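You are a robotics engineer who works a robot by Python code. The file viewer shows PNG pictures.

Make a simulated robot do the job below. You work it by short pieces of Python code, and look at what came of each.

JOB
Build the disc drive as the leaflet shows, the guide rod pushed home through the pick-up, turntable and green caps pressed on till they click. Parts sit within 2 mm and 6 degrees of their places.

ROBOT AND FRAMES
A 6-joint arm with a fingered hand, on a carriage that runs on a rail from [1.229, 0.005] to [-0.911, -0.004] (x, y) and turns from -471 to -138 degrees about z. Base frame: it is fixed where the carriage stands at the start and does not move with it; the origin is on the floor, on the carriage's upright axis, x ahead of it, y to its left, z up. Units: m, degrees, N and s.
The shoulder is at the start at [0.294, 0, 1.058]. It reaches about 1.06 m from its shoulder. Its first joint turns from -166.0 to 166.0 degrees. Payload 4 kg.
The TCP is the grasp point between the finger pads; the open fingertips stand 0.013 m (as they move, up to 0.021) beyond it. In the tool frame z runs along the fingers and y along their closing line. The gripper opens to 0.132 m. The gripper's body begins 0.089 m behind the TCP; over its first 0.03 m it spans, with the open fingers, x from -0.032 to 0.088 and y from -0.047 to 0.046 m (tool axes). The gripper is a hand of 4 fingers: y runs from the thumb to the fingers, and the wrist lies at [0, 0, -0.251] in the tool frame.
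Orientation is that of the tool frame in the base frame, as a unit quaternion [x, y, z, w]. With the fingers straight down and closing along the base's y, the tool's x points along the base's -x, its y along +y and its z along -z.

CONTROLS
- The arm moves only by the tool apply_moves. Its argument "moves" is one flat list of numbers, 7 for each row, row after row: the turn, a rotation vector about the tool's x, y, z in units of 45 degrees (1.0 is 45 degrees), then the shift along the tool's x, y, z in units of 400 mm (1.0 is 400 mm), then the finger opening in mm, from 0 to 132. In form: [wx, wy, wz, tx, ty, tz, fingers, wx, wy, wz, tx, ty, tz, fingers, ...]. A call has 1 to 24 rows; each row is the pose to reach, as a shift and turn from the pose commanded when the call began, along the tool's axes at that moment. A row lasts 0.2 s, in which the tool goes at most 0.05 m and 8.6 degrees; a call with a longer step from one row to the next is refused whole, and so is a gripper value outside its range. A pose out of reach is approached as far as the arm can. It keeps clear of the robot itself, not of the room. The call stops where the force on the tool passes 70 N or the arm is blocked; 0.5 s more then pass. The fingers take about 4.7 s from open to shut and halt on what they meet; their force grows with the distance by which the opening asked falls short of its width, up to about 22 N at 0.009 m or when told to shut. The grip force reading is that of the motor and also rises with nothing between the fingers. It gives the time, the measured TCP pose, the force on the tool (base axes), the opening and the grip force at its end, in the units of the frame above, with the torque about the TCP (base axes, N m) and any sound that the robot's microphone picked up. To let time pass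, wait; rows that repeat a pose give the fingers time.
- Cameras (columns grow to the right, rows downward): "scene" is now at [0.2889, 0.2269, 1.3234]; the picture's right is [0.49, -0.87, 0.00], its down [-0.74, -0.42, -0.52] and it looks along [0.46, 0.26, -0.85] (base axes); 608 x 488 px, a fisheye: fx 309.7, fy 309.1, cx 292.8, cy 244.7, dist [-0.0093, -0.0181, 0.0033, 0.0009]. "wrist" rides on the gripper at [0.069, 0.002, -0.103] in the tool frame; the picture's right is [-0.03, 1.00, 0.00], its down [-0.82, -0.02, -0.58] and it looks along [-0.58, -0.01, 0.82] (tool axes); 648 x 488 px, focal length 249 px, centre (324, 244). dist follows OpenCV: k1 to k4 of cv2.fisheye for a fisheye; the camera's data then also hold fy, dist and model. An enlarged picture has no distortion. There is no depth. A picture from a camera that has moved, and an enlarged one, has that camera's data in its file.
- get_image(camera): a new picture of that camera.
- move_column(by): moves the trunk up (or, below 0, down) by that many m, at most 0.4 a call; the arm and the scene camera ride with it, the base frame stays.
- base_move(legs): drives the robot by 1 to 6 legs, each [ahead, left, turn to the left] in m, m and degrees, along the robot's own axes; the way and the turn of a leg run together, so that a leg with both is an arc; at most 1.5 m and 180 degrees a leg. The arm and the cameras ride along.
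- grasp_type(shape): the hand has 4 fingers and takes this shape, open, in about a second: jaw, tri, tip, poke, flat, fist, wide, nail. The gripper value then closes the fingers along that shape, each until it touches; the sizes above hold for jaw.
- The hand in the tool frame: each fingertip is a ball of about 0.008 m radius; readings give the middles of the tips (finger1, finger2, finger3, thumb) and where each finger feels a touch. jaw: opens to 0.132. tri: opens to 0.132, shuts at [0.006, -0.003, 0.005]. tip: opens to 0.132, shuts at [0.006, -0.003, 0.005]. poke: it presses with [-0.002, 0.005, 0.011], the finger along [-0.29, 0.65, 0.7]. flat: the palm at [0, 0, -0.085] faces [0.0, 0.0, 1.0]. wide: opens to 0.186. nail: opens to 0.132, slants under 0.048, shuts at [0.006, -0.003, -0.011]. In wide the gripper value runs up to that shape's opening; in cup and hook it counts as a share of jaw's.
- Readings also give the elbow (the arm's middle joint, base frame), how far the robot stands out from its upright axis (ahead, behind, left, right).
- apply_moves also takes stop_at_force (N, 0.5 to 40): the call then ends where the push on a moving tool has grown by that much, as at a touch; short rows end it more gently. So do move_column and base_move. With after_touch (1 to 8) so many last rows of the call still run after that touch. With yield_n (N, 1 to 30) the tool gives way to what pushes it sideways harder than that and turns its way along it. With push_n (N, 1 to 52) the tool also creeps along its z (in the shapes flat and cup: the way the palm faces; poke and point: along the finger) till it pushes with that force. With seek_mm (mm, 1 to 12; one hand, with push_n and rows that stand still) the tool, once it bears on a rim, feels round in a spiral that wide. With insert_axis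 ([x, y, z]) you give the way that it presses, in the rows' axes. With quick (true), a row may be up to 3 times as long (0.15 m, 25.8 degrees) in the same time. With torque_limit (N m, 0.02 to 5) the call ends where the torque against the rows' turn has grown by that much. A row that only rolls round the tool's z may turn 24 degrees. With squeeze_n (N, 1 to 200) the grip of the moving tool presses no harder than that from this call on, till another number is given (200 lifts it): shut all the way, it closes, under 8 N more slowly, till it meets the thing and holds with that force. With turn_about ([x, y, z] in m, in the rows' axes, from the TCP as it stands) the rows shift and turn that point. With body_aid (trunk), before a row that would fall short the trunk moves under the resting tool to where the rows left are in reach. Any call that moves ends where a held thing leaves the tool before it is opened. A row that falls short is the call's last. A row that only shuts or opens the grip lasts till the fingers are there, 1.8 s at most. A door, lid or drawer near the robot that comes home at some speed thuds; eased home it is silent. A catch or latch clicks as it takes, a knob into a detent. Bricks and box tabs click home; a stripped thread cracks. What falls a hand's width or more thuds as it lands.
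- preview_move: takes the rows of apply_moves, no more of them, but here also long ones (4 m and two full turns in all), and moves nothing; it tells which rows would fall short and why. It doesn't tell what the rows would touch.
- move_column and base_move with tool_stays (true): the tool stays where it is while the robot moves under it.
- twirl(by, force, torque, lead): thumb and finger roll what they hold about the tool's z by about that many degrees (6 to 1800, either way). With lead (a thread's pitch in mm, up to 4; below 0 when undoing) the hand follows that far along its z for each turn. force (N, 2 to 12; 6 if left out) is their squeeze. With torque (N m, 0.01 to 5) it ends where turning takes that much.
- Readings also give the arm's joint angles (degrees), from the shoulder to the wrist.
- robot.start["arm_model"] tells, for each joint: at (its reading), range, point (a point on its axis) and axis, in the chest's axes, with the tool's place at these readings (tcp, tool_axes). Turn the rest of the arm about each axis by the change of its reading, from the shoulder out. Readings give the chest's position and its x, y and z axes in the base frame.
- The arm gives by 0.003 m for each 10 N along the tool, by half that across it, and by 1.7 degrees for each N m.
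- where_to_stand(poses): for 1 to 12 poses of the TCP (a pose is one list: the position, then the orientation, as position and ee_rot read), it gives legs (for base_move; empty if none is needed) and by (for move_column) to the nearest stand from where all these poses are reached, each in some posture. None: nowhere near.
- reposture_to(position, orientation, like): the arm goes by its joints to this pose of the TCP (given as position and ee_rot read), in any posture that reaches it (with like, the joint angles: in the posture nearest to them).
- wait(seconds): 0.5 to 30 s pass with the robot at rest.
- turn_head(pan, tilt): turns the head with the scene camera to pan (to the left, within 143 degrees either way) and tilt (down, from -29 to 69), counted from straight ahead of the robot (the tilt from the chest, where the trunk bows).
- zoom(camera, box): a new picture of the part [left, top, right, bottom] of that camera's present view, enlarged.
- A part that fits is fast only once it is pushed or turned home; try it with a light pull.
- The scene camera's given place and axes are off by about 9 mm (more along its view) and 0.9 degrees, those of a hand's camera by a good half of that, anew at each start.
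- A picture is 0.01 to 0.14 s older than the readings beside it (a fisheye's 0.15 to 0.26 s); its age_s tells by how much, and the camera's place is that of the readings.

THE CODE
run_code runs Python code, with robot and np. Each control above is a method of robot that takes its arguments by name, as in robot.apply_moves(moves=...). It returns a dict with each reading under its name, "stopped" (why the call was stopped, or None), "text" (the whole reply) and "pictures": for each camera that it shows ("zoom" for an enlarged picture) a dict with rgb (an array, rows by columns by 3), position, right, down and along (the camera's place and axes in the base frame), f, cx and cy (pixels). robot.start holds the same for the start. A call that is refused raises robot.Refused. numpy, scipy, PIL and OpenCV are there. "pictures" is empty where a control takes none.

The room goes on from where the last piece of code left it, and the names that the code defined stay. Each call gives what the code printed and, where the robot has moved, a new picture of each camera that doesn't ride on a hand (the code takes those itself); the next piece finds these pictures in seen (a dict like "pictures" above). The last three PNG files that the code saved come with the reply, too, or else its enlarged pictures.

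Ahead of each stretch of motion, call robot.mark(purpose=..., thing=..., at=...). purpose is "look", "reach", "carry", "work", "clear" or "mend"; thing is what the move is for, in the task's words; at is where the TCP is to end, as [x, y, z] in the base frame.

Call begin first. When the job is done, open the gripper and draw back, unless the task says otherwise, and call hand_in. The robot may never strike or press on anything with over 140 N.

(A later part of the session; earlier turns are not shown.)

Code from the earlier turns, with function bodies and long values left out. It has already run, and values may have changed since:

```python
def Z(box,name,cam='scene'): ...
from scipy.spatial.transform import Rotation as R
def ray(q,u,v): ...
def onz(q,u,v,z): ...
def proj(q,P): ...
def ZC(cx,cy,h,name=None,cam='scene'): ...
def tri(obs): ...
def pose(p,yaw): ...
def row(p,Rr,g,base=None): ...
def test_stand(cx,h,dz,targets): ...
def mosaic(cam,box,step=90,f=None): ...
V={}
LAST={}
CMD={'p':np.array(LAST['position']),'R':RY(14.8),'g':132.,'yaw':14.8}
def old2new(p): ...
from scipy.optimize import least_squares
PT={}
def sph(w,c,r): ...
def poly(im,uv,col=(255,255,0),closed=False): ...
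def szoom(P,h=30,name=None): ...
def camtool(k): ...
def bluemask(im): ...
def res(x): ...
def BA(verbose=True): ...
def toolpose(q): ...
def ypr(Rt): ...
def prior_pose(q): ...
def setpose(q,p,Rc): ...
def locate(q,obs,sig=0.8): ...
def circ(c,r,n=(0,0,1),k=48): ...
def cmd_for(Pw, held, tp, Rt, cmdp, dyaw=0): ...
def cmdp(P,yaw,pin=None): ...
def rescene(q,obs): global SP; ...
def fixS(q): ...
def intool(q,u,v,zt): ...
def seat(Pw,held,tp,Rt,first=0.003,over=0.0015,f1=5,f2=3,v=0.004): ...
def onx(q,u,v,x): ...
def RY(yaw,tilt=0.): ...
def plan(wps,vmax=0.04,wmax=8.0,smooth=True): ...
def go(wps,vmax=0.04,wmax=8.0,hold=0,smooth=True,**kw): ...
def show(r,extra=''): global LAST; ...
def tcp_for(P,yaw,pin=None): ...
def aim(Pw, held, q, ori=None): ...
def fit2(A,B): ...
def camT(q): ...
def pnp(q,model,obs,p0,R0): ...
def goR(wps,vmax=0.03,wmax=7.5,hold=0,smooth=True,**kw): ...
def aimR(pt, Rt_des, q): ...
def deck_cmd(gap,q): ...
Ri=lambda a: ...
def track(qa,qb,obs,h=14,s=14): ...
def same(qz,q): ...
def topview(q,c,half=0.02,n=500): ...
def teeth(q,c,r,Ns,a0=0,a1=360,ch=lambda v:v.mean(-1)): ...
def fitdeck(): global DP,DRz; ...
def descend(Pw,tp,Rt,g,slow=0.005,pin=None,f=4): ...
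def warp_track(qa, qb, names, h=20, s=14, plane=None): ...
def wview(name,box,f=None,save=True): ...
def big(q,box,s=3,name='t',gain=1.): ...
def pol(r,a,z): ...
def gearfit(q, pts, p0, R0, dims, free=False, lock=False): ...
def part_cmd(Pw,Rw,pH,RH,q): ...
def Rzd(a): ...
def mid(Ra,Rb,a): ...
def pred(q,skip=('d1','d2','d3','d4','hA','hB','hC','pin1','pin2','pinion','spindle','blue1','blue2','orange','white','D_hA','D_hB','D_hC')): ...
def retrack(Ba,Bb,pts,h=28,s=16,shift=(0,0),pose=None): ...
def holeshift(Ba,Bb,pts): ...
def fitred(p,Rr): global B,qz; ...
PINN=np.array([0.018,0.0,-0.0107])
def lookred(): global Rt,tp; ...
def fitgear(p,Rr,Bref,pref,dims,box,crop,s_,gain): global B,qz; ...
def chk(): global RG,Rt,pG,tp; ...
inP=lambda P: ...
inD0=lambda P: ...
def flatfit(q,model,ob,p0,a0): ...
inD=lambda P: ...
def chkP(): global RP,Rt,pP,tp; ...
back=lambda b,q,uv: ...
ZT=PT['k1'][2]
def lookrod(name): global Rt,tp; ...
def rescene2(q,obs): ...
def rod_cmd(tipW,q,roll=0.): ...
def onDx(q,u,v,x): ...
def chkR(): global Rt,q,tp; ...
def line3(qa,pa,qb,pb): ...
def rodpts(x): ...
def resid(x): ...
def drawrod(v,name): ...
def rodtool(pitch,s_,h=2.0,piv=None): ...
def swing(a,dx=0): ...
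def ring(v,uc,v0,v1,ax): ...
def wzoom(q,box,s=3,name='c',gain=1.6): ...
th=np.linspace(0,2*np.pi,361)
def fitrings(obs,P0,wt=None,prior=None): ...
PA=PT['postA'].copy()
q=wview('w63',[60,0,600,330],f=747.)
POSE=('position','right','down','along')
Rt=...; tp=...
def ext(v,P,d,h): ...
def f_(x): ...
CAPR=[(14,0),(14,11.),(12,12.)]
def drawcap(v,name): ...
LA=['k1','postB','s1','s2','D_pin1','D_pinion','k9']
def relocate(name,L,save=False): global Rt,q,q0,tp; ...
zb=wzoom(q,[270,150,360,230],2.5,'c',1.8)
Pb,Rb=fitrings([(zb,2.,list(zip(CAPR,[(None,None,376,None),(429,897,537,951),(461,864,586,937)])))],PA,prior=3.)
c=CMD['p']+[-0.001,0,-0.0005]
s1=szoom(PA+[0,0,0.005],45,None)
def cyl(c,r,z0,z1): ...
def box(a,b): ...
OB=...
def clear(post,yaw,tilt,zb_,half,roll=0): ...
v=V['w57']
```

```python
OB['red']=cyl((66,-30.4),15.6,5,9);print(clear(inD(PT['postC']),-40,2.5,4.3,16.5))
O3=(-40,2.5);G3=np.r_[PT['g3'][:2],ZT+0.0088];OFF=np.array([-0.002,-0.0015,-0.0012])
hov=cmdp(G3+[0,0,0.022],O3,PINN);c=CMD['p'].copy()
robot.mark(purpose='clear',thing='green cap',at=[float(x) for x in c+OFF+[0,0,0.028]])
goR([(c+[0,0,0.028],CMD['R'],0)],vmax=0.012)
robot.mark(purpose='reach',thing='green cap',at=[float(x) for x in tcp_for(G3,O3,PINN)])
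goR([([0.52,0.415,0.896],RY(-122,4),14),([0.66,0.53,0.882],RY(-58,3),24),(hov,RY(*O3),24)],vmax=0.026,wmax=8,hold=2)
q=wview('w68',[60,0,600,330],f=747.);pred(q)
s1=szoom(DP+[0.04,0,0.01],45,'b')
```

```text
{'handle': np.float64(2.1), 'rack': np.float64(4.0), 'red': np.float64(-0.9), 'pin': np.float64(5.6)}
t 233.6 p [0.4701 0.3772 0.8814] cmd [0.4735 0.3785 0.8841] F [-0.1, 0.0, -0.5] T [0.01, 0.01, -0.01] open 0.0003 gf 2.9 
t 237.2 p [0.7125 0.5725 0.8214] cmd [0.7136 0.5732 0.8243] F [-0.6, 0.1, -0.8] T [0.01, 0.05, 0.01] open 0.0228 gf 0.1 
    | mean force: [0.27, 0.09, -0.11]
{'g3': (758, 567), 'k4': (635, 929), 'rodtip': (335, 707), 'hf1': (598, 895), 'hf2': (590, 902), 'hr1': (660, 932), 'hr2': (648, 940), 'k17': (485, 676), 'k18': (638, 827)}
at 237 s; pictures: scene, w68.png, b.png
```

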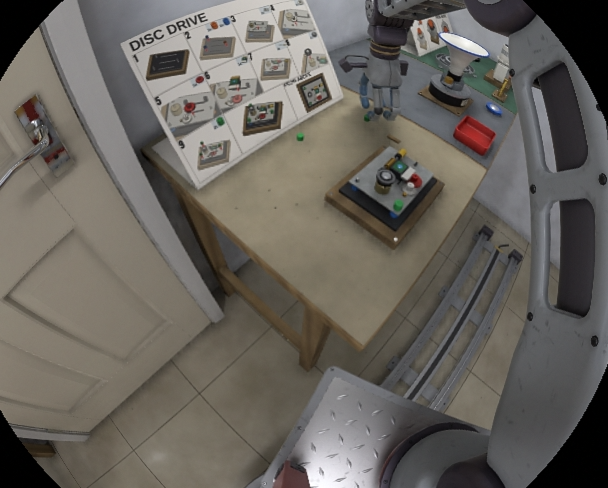

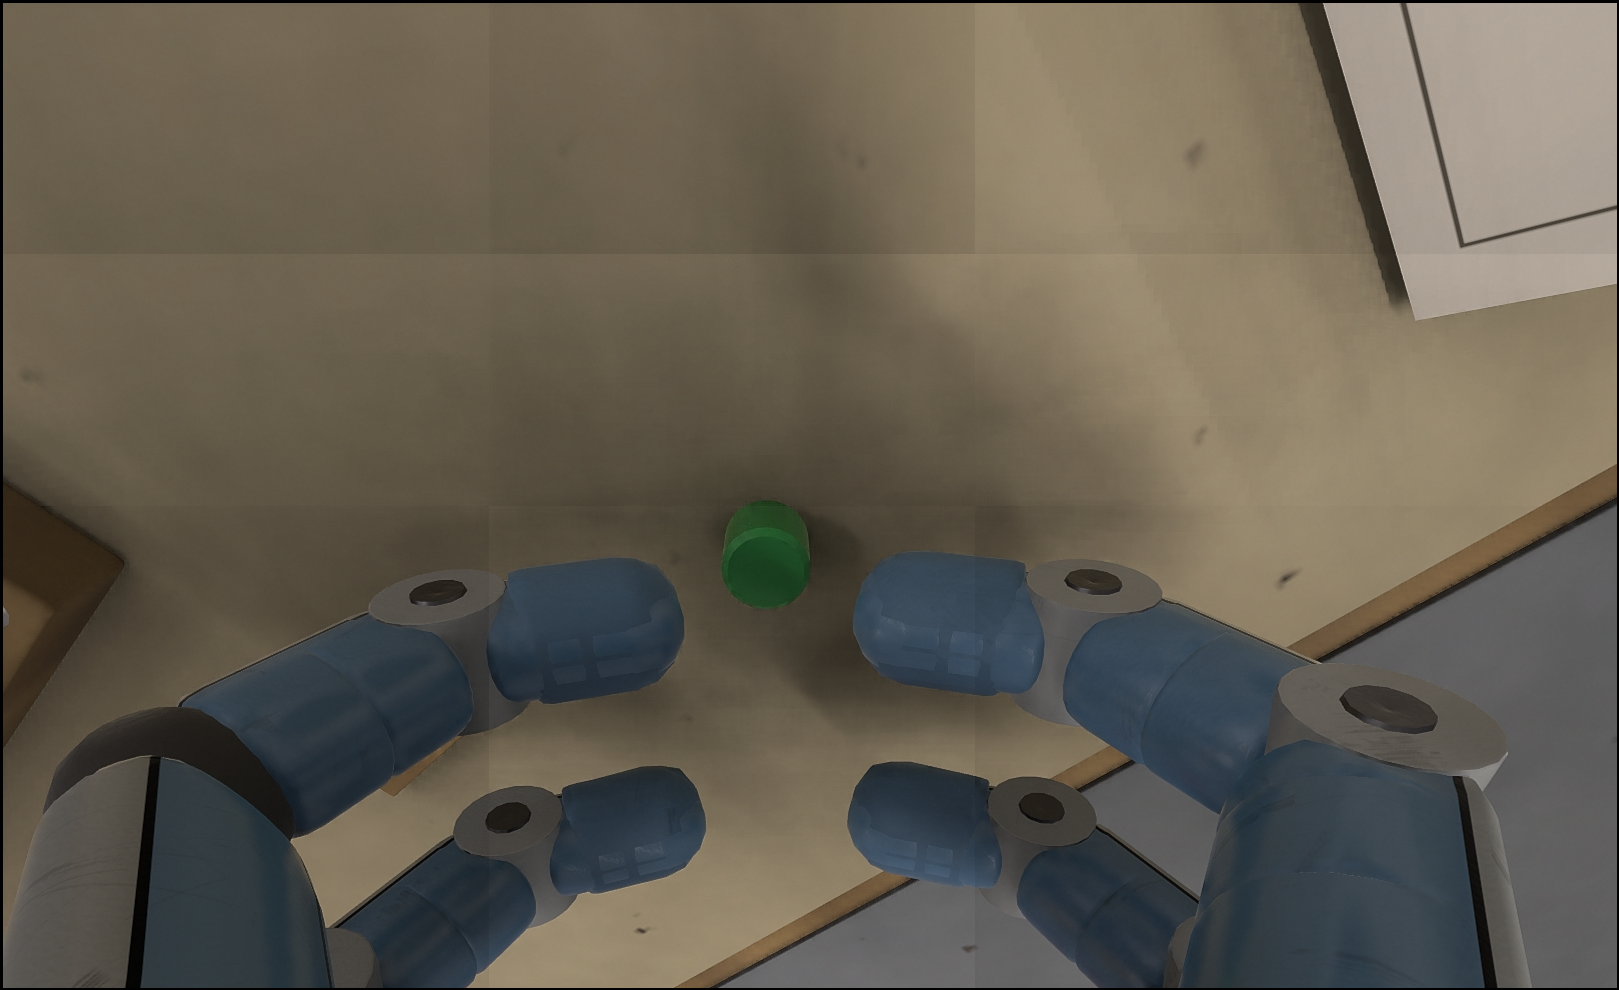

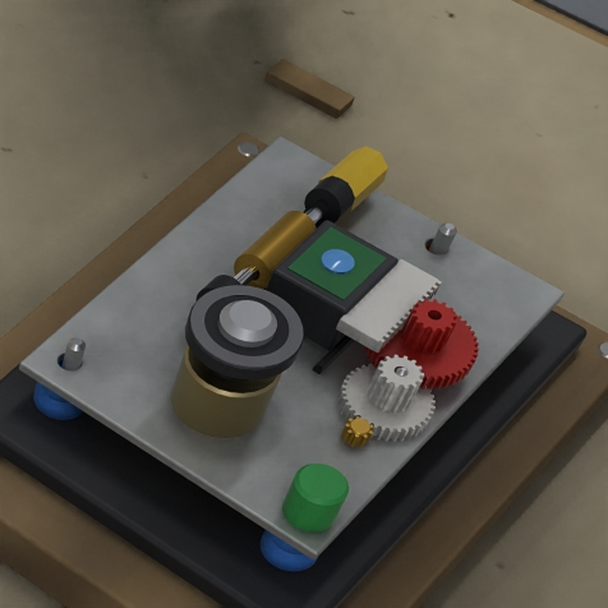

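```python
from scipy import ndimage as ndi
def capfit(q,P0,name='c'):
    u,v=proj(q,P0+[0,0,0.006]);u=int(u/3+60);v=int(v/3)
    z=wzoom(q,[u-35,v-35,u+35,v+35],2,None,1.);im=z['rgb'].astype(float)+3
    m=(im[...,1]>1.3*im[...,0])&(im[...,1]>1.3*im[...,2]);lab,n=ndi.label(m);m=ndi.binary_fill_holes(lab==1+np.argmax(np.bincount(lab.ravel())[1:]))
    pts=np.argwhere(m)[:,::-1];D=np.c_[np.cos(th[:-1:15]),np.sin(th[:-1:15])];sup=(pts@D.T).max(0)
    M=np.vstack([np.c_[d/2*np.cos(th),d/2*np.sin(th),h+0*th] for d,h in CAPR])/1000
    s=least_squares(lambda x:(proj(z,P0+x/1000+M)@D.T).max(0)-sup,[0,0,0],loss='soft_l1');print('free',np.round(s.x,2),np.round(np.abs(s.fun).max(),1))
    s=least_squares(lambda x:(proj(z,P0+np.r_[x[:2],0]/1000+M)@D.T).max(0)-sup+x[2],[0,0,0],loss='soft_l1');print('on plane',np.round(s.x,2),np.round(np.abs(s.fun).max(),1))
    return P0+np.r_[s.x[:2],0]/1000
tp,Rt=locate(q,{'g3':(766,570),'k4':(642,931)})
B3=capfit(q,np.r_[PT['g3'][:2],ZT]);print((tp+Rt.apply(PINN)-B3)*1000)
def RYr(yaw,tilt,roll): return RY(yaw,tilt)*R.from_euler('x',roll,degrees=True)
print(RYr(-40,2.5,3).apply([0,-1,0]),clear(inD(PT['postC']),-40,2.5,4.,16.5,3))
pc,Rc=aimR(B3+[0,0,0.0086]-RYr(-40,2.5,1.5).apply(PINN),RYr(-40,2.5,1.5),q);print((pc-CMD['p'])*1000);assert np.abs(pc-CMD['p'])[:2].max()<0.004
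goR([(pc+[0,0,0.009],Rc,24),(pc,Rc,24)],vmax=0.004,hold=1,stop_at_force=2)
q0=q;q=wview('w69',[60,0,600,330],f=747.)
for n,uv in {'m1':(1195,153),'m2':(862,162),'m3':(1201,435),'m4':(1286,578),'m5':(969,948)}.items(): PT[n]=onz(q0,*uv,ZT)
tp,Rt=locate(q,warp_track(q0,q,['m1','m2','m3','m4','m5','k4'],h=26,s=22));B3=capfit(q,B3);print('cap in tool',Rt.inv().apply(B3+[0,0,0.008]-tp)*1000)
```

```text
e [-1.07 -0.72 -0.2 ] [ 0.01  0.03 -0.14] {'g3': [0.1, 0.1], 'k4': [-0.4, -0.2]}
tool [711.18 572.25 821.92] [-39.74  -2.08  -1.47] minus cmd [-2.46 -0.96 -2.41] minus reading [-1.32 -0.25  0.52]
free [-0.   -0.11 -0.31] 3.3
on plane [-0.11 -0.01 -0.58] 3.2
[-0.4348  0.4557 29.5737]
[-0.6437 -0.7635  0.0523] {'handle': np.float64(2.1), 'rack': np.float64(4.0), 'red': np.float64(0.3), 'pin': np.float64(5.6)}
[  0.1676  -0.7631 -20.9838]
t 239.0 p [0.7111 0.5716 0.8033] cmd [0.7138 0.5724 0.8033] F [-0.2, 0.6, 0.1] T [-0.01, -0.02, -0.05] open 0.0228 gf 0.1 
e [-0.73 -0.99 -0.81] [-0.02  0.04 -0.08] {'m1': [0.1, 0.1], 'm2': [-0.0, 0.0], 'm3': [0.1, -0.3], 'm4': [-0.4, 0.2]}
tool [710.63 571.94 803.5 ] [-40.28  -1.    -2.68] minus cmd [-3.17 -0.5   0.16] minus reading [-0.47  0.34  0.2 ]
free [ 0.03 -0.03 -0.31] 11.4
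on plane [-0.09  0.1  -0.8 ] 11.3
cap in tool [17.4264  0.1502 -7.4998]
at 239 s; pictures: scene, w69.png
```

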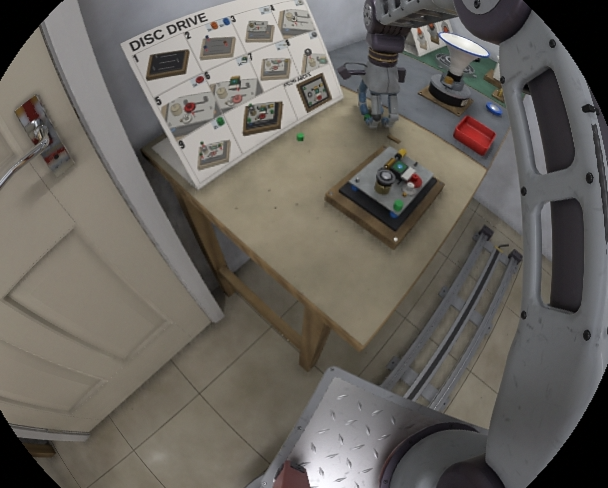

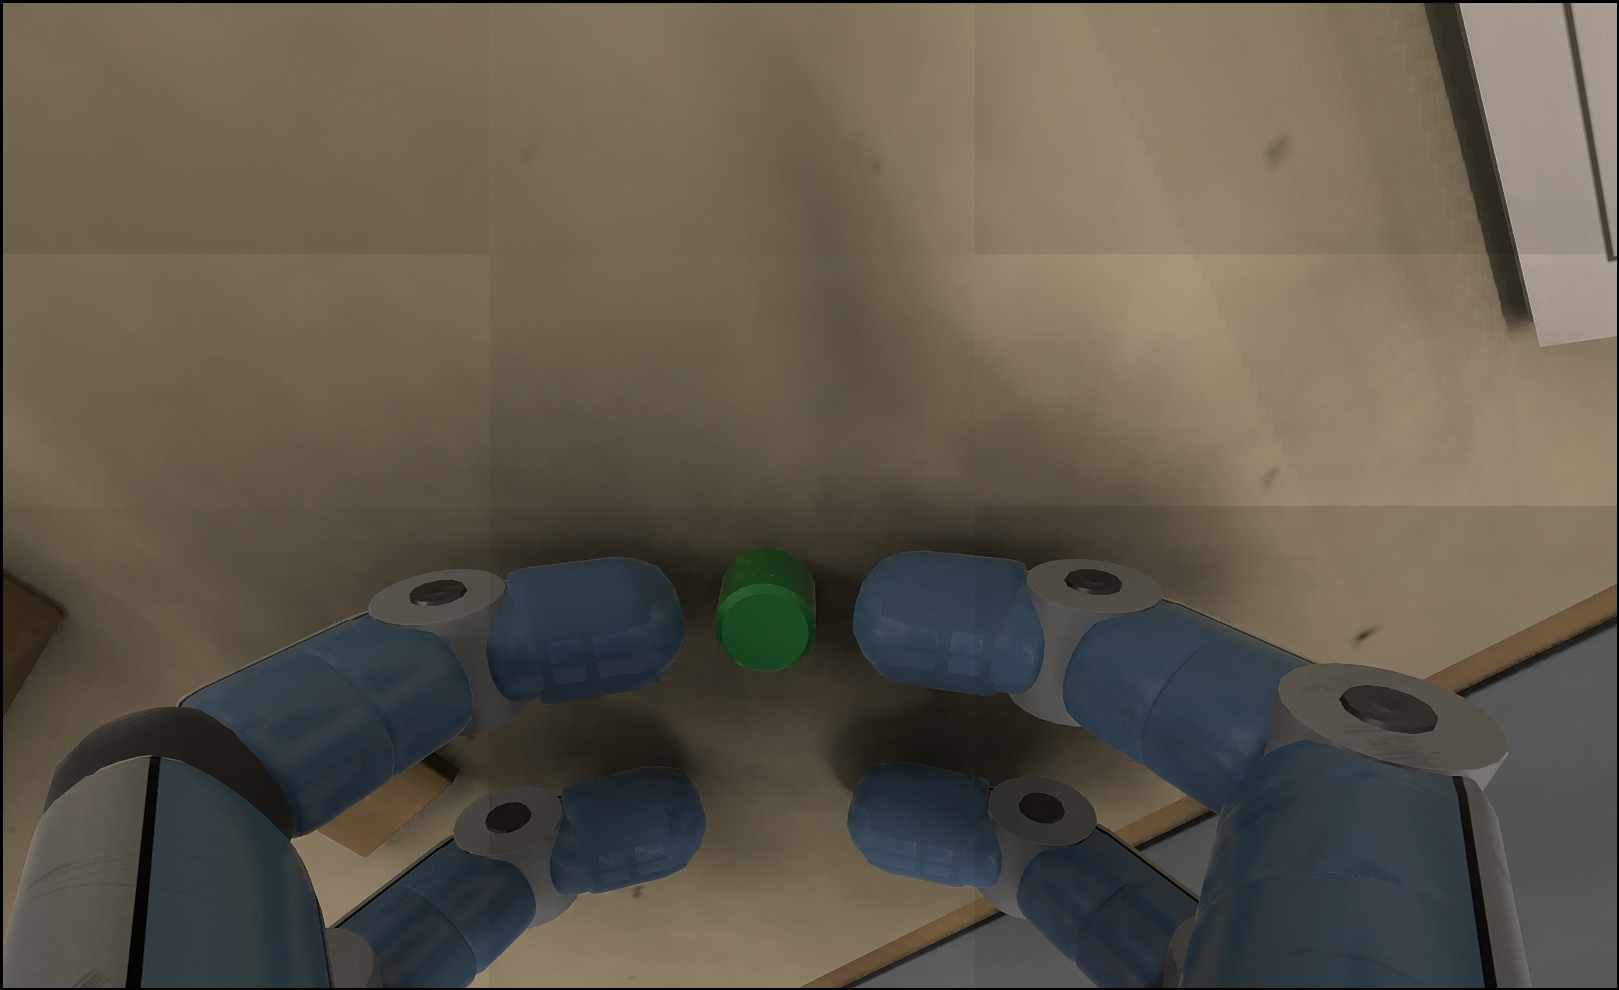

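```python
goR([(CMD['p']+[0,0,-0.0027],CMD['R'],24)],vmax=0.003,hold=1,stop_at_force=2)
goR([(CMD['p'],CMD['R'],0)],hold=1,squeeze_n=5)
relocate('w70',['m1','m2','m3','m4'])
zb=wzoom(q,[270,165,360,245],2.5,'c',1.8);print(Rt.inv().apply(B3-tp)*1000,LAST['fingertips'])
```

```text
t 239.6 p [0.7109 0.5707 0.8008] cmd [0.7138 0.5724 0.8006] F [1.1, 0.4, 1.3] T [0.02, 0.03, -0.01] open 0.0226 gf 0.0 
    | touch: [[0.0216, 0.0164, -0.0022], -, -, -]
t 241.5 p [0.7109 0.5706 0.8006] cmd [0.7138 0.5724 0.8006] F [0.4, 0.6, 0.4] T [0.02, 0.01, 0.0] open 0.0046 gf 3.3 
    | mean force: [0.09, 0.04, 0.66] | touch: [[0.0176, 0.0069, -0.0101], -, -, [0.0182, -0.0069, -0.0109]]
e [-0.84 -0.36 -0.23] [-0.02 -0.01 -0.12] {'m1': [-0.1, -0.4], 'm2': [0.3, -0.0], 'm3': [-0.3, 0.4], 'm4': [-0.0, 0.1]}
tool [710.64 571.96 800.3 ] [-40.3   -0.89  -2.63] minus cmd [-3.17 -0.49 -0.35] minus reading [-0.26  1.36 -0.3 ]
[17.6329  0.2437 -2.677 ] [[0.0179, 0.0121, -0.0105], [-0.0177, 0.0066, -0.0107], [-0.0183, -0.0057, -0.0107], [0.0179, -0.0122, -0.0106]]
at 242 s; pictures: scene, c.png
```

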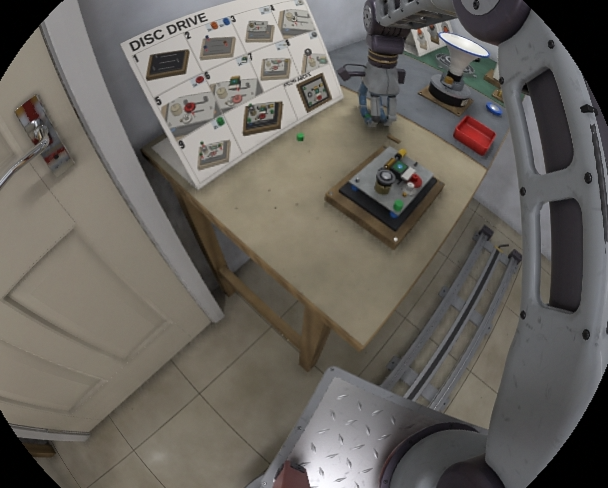

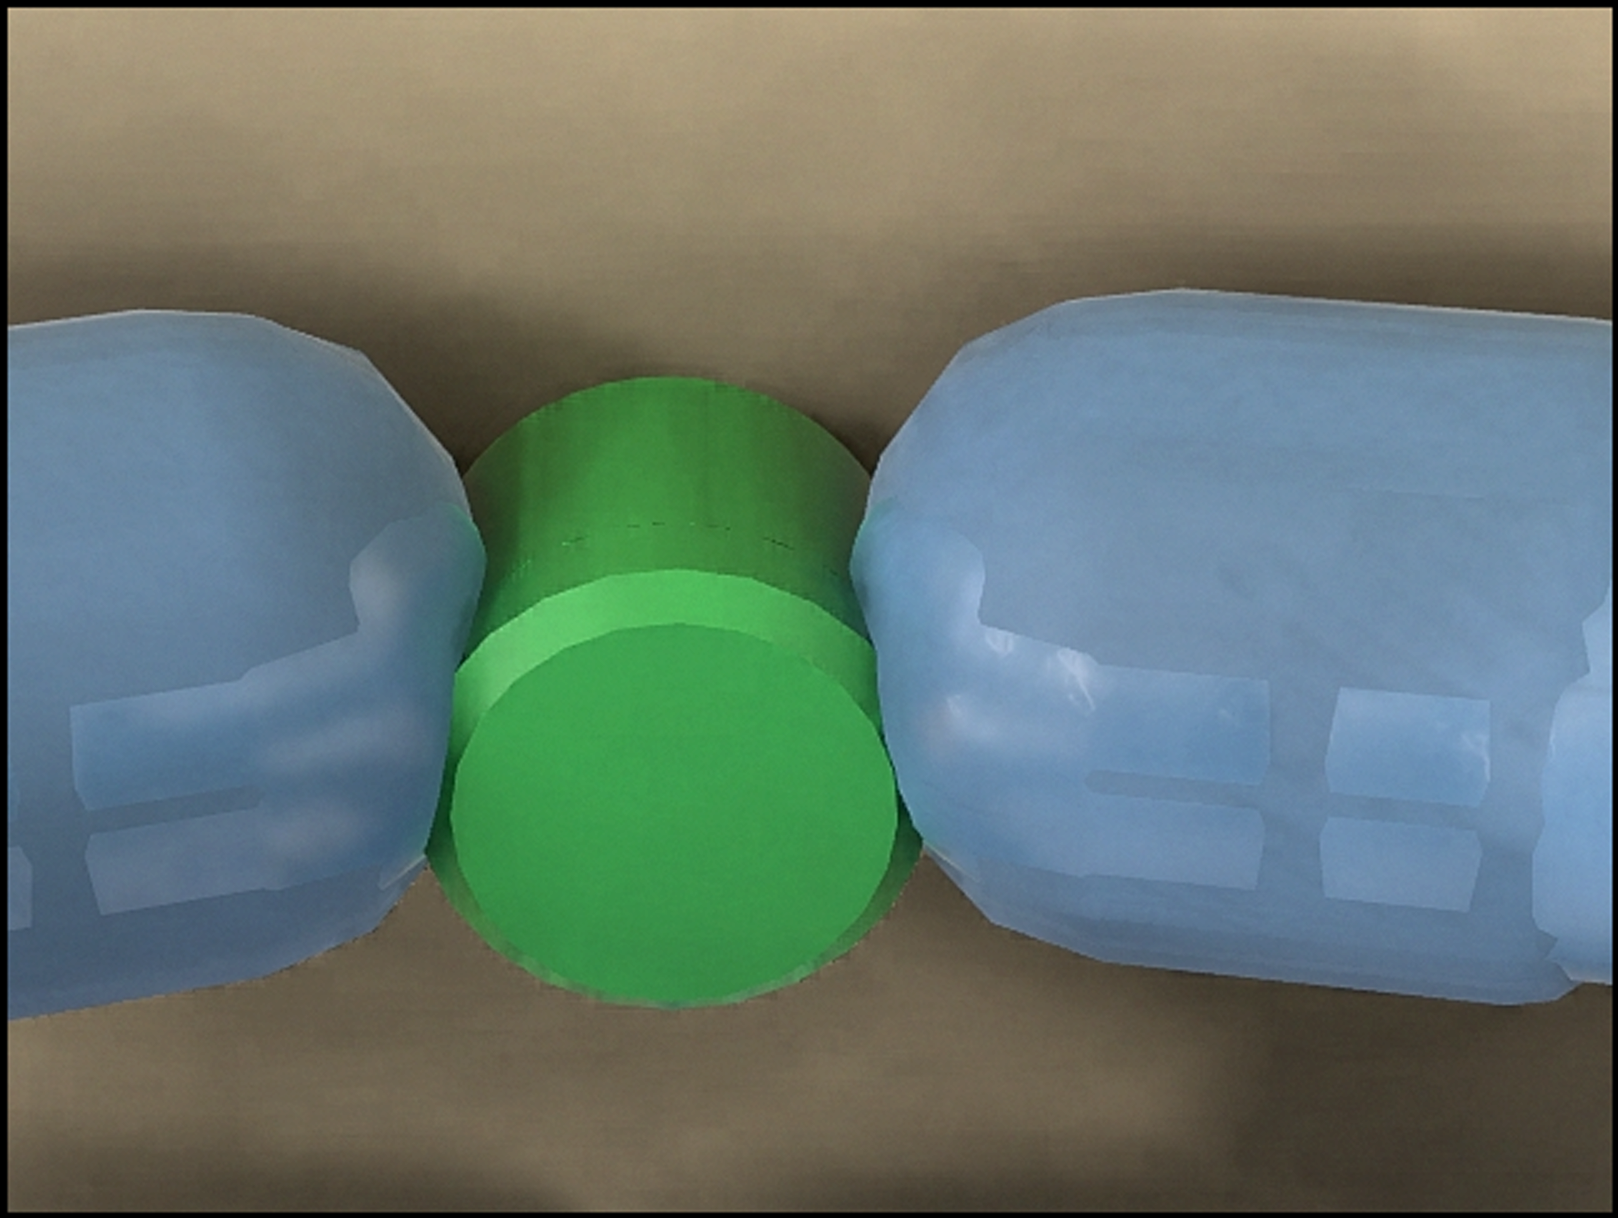

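```python
Pb,Rb=fitrings([(zb,2.,list(zip(CAPR,[(None,None,376,None),(None,None,569,1009),(451,899,623,1002)])))],B3,prior=3.)
pH=Rt.inv().apply(Pb-tp);print((Pb-B3)*1000,pH*1000)
PC=PT['postC'].copy();RC=RYr(-40,2.5,3.5)
hov,Rc=aimR(PC+[0,0,0.009]-RC.apply(pH),RC,q);hov+=[-0.0005,0.0005,0];c=CMD['p'].copy()
robot.mark(purpose='carry',thing='green cap',at=[float(x) for x in PC-[0,0,0.004]-RC.apply(pH)])
goR([(c+[0,0,0.007],CMD['R'],0),(c+[-0.002,-0.004,0.018],CMD['R'],0)],vmax=0.007)
assert 'touch' in LAST and LAST['opening']>0.003
goR([(c+[-0.02,-0.045,0.058],CMD['R'],0),(hov+[0.018,0.018,0.010],Rc,0),(hov,Rc,0)],vmax=0.018,hold=2)
q=wview('w71',[60,0,600,330],f=747.);pred(q)
zb=wzoom(q,[270,165,360,245],2.5,'c',1.8)
```

```text
tilt [0.53 0.41] res [ 0.   0.1  0.2 -0.1  0.1 -0.1 -0.3  0.2  0.1]
[ 1.1251 -0.676   0.9934] [16.2974  0.4312 -3.6209]
t 242.6 p [0.7086 0.5675 0.818 ] cmd [0.7118 0.5684 0.8186] F [-0.1, 0.5, 0.0] T [0.0, -0.02, 0.02] open 0.0051 gf 3.4 
    | touch: [[0.0159, 0.0062, -0.0112], -, -, [0.0172, -0.0073, -0.0109]]
t 245.6 p [0.6084 0.4041 0.8576] cmd [0.6117 0.4057 0.8588] F [-0.3, -1.3, 0.6] T [0.02, 0.0, 0.01] open 0.0051 gf 3.0 
    | mean force: [-0.8, -0.01, -0.1] | touch: [[0.0159, 0.0058, -0.0103], -, -, [0.017, -0.0067, -0.0113]]
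{'k4': (1408, 763), 'postC': (769, 586), 'rodtip': (1373, 479), 's3': (1256, 324), 's4': (686, 732), 'turn': (1384, 902), 'r3b': (969, 190), 'D_d3': (1162, 329), 'D_d4': (659, 707), 'D_pin1': (266, 337), 'D_pin2': (427, 443), 'D_pinion': (190, 213), 'k11': (538, 787), 'k9': (391, 496), 'hf1': (1492, 702), 'hf2': (1468, 711), 'hr1': (1512, 750), 'hr2': (1488, 760), 'k17': (1508, 455), 'k18': (1513, 640), 'P_ga': (539, 101), 'P_gb': (699, 296), 'P_gc': (595, 407), 'P_gd': (439, 244)}
at 246 s; pictures: scene, w71.png, c.png
```

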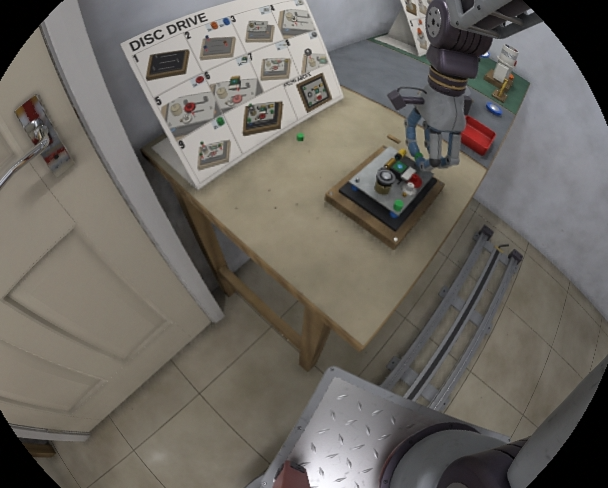

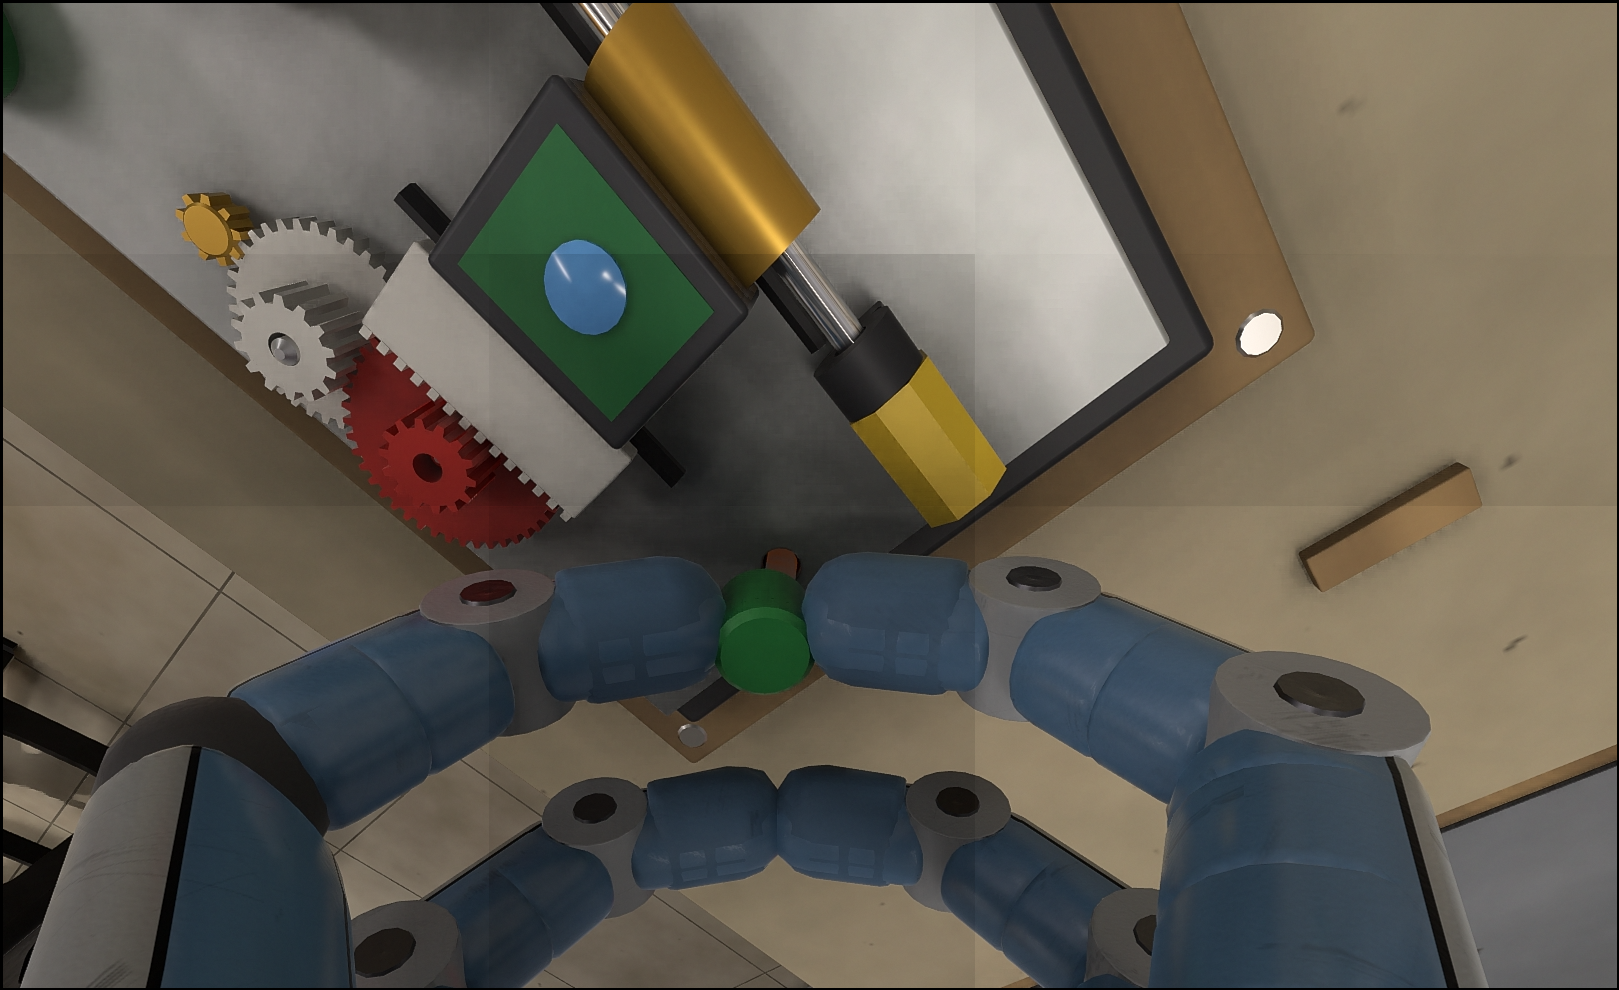

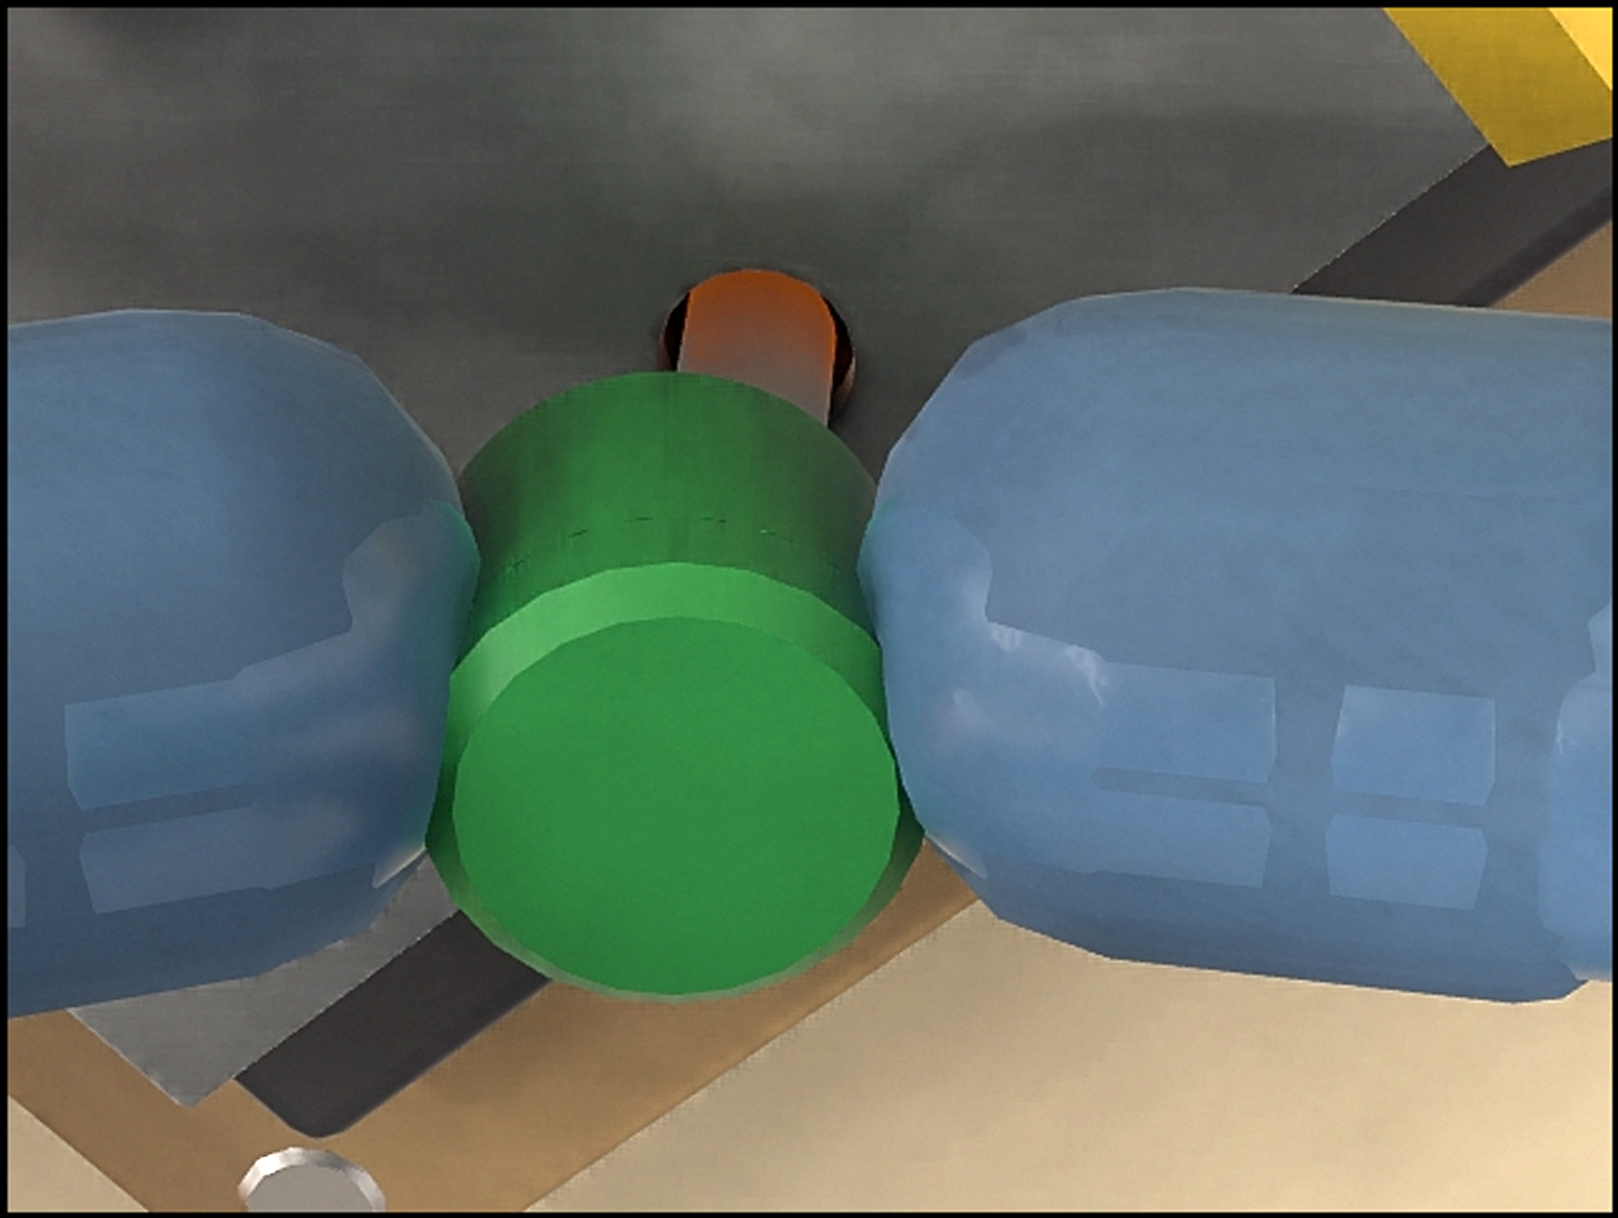

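```python
tp,Rt=locate(q,{'s3':(1260,333),'s4':(692,735),'D_pin1':(283,349),'D_pinion':(206,229),'k17':(1510,462),'k18':(1515,644),'D_d3':(1169,342),'D_d4':(667,713)});zb.update({k:q[k] for k in POSE})
Pb,Rb=fitrings([(zb,2.,list(zip(CAPR,[(None,None,371,None),(None,None,562,1003),(453,900,617,996)])))],PC,prior=4.)
pH=Rt.inv().apply(Pb-tp);print('cap-post',(Pb-PC)*1000,pH*1000)
print(proj(zb,PC-[0,0,0.0077]),proj(zb,PC-[0,0,0.004]),proj(zb,PC))
for n,uv in {'P_ga':(557,123),'P_gb':(714,312),'P_gc':(611,422),'P_gd':(457,264)}.items(): print(n,inD(onz(q,*uv,PT[n][2])),inD(PT[n]))
drawcap(zb,'c')
```

```text
e [-1.88  0.01  0.32] [-0.09 -0.12 -0.02] {'s3': [0.7, 1.0], 's4': [1.0, 0.6], 'D_pin1': [-0.5, 1.3], 'D_pinion': [0.4, -1.3], 'k17': [0.1, -0.1], 'k18': [-0.4, 0.2], 'D_d3': [-0.9, -1.4], 'D_d4': [-0.0, -0.1]}
tool [607.98 404.46 856.91] [-40.02   0.2   -4.4 ] minus cmd [-3.75 -1.24 -1.93] minus reading [-0.42  0.36 -0.69]
tilt [0.18 0.2 ] res [-0.1  0.4  0.3 -0.   0.  -0.4 -0.3  0.   0.1]
cap-post [-0.874   0.1066  7.1792] [16.3705  0.8656 -3.4614]
[756.8126 385.3141] [749.6064 437.6821] [741.4087 497.2557]
P_ga [55.5   8.75 16.4 ] [55.22  8.78 16.4 ]
P_gb [77.64  8.94 16.4 ] [77.38  8.78 16.4 ]
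P_gc [77.82 -9.26 16.4 ] [77.38 -9.34 16.4 ]
P_gd [55.65 -9.45 16.4 ] [55.23 -9.35 16.4 ]
at 246 s; pictures: c.png
```

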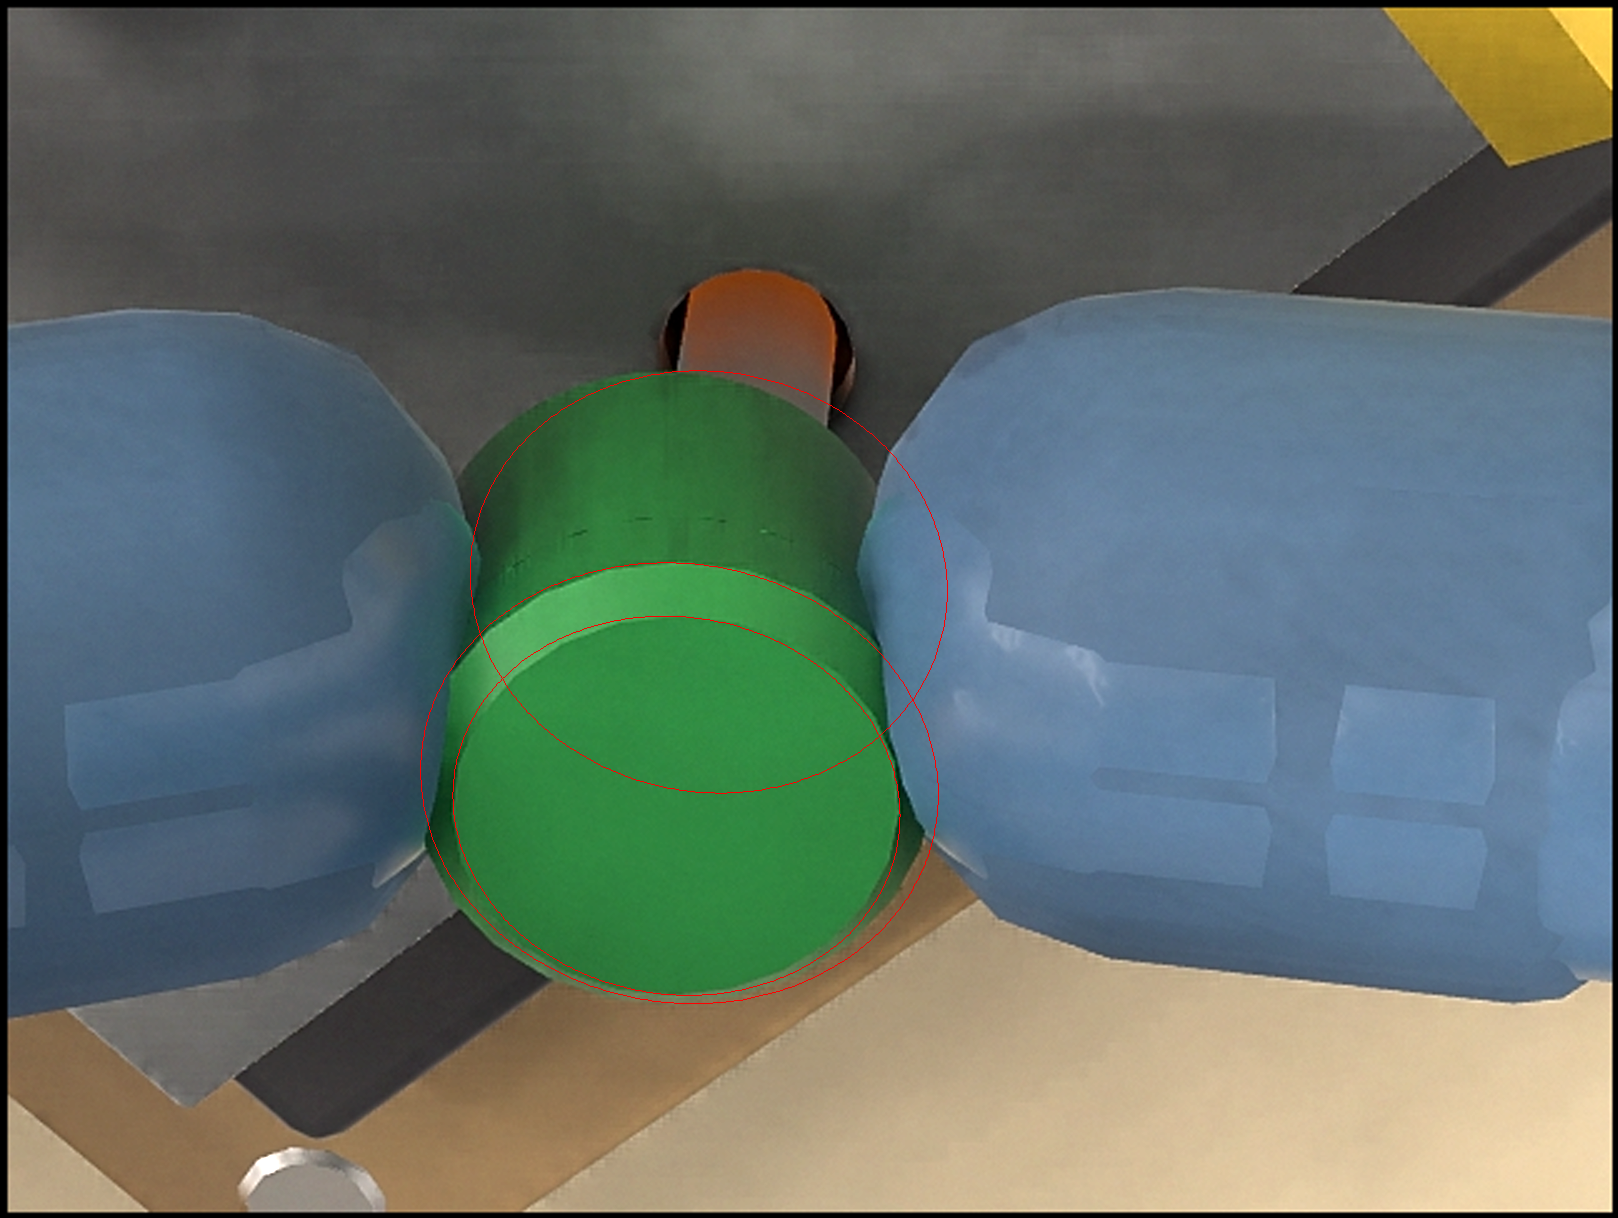

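```python
def fitpts(v,rs,P0,prior=10.):
    def f(x):
        Rr=R.from_rotvec([x[3],x[4],0],degrees=True);o=Rr.inv().apply(np.array(v['position'])-P0-x[:3]/1000)*1000;out=[]
        for (d,h),pts in rs:
            for uv in pts:
                dd=Rr.inv().apply(ray(v,*uv));p=o+dd*(h-o[2])/dd[2];out.append((np.hypot(*p[:2])-d/2*0.997)/0.05)
        return out+[x[3]/prior,x[4]/prior]
    s=least_squares(f,np.zeros(5));print('tilt',np.round(s.x[3:],2),'res',np.round(s.fun,1));return P0+s.x[:3]/1000,R.from_rotvec([s.x[3],s.x[4],0],degrees=True)
Pb,Rb=fitpts(zb,list(zip(CAPR,[[(460,470),(560,392),(660,371),(780,398),(875,485)],[(452,675),(880,645),(427,845),(922,838),(680,562),(670,1003)],[[453,805],[900,805],[678,617],[676,996]]])),Pb)
pH=Rt.inv().apply(Pb-tp);RH=Rt.inv()*Rb;print('cap-post',(Pb-PC)*1000,pH*1000,RH.apply([0,0,1]))
drawcap(zb,'c')
for r_ in (0,1,2,3): print(r_,clear(inD(PC),-39,2.5,4.2,16,r_),clear(inD(PC),-39,2.5,4.2,12.5,r_))
v=V['w71']
for z in (7,8,9): print(z,[round(np.linalg.norm((onz(v,*uv,DP[2]+z/1000)-PT['D_pin2'])[:2])*1000,1) for uv in [(490,549),(553,523),(420,527),(365,476),(343,405)]])
```

```text
tilt [-4.84  4.55] res [ 0.2  0.   0.1 -0.1  0.4 -0.1  0.2 -0.9 -1.2  0.5  0.1  0.1 -0.  -0.4  0.9 -0.5  0.5]
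cap-post [-1.7878 -0.8856  7.3031] [16.4282 -0.487  -3.5057] [-0.0529  0.0547 -0.9971]
0 {'handle': np.float64(1.7), 'rack': np.float64(4.5), 'red': np.float64(-0.5), 'pin': np.float64(6.3)} {'handle': np.float64(1.7), 'rack': np.float64(4.5), 'red': np.float64(0.1), 'pin': np.float64(6.3)}
1 {'handle': np.float64(1.7), 'rack': np.float64(4.5), 'red': np.float64(-0.3), 'pin': np.float64(6.3)} {'handle': np.float64(1.7), 'rack': np.float64(4.5), 'red': np.float64(0.4), 'pin': np.float64(6.3)}
2 {'handle': np.float64(1.7), 'rack': np.float64(4.5), 'red': np.float64(0.3), 'pin': np.float64(6.3)} {'handle': np.float64(1.7), 'rack': np.float64(4.5), 'red': np.float64(0.9), 'pin': np.float64(6.3)}
3 {'handle': np.float64(1.7), 'rack': np.float64(4.5), 'red': np.float64(0.6), 'pin': np.float64(6.3)} {'handle': np.float64(1.7), 'rack': np.float64(4.5), 'red': np.float64(1.5), 'pin': np.float64(6.3)}
7 [np.float64(16.7), np.float64(15.9), np.float64(16.9), np.float64(17.1), np.float64(16.2)]
8 [np.float64(16.2), np.float64(15.9), np.float64(16.2), np.float64(16.4), np.float64(15.6)]
9 [np.float64(15.7), np.float64(15.8), np.float64(15.5), np.float64(15.7), np.float64(15.1)]
at 246 s; pictures: c.png
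```

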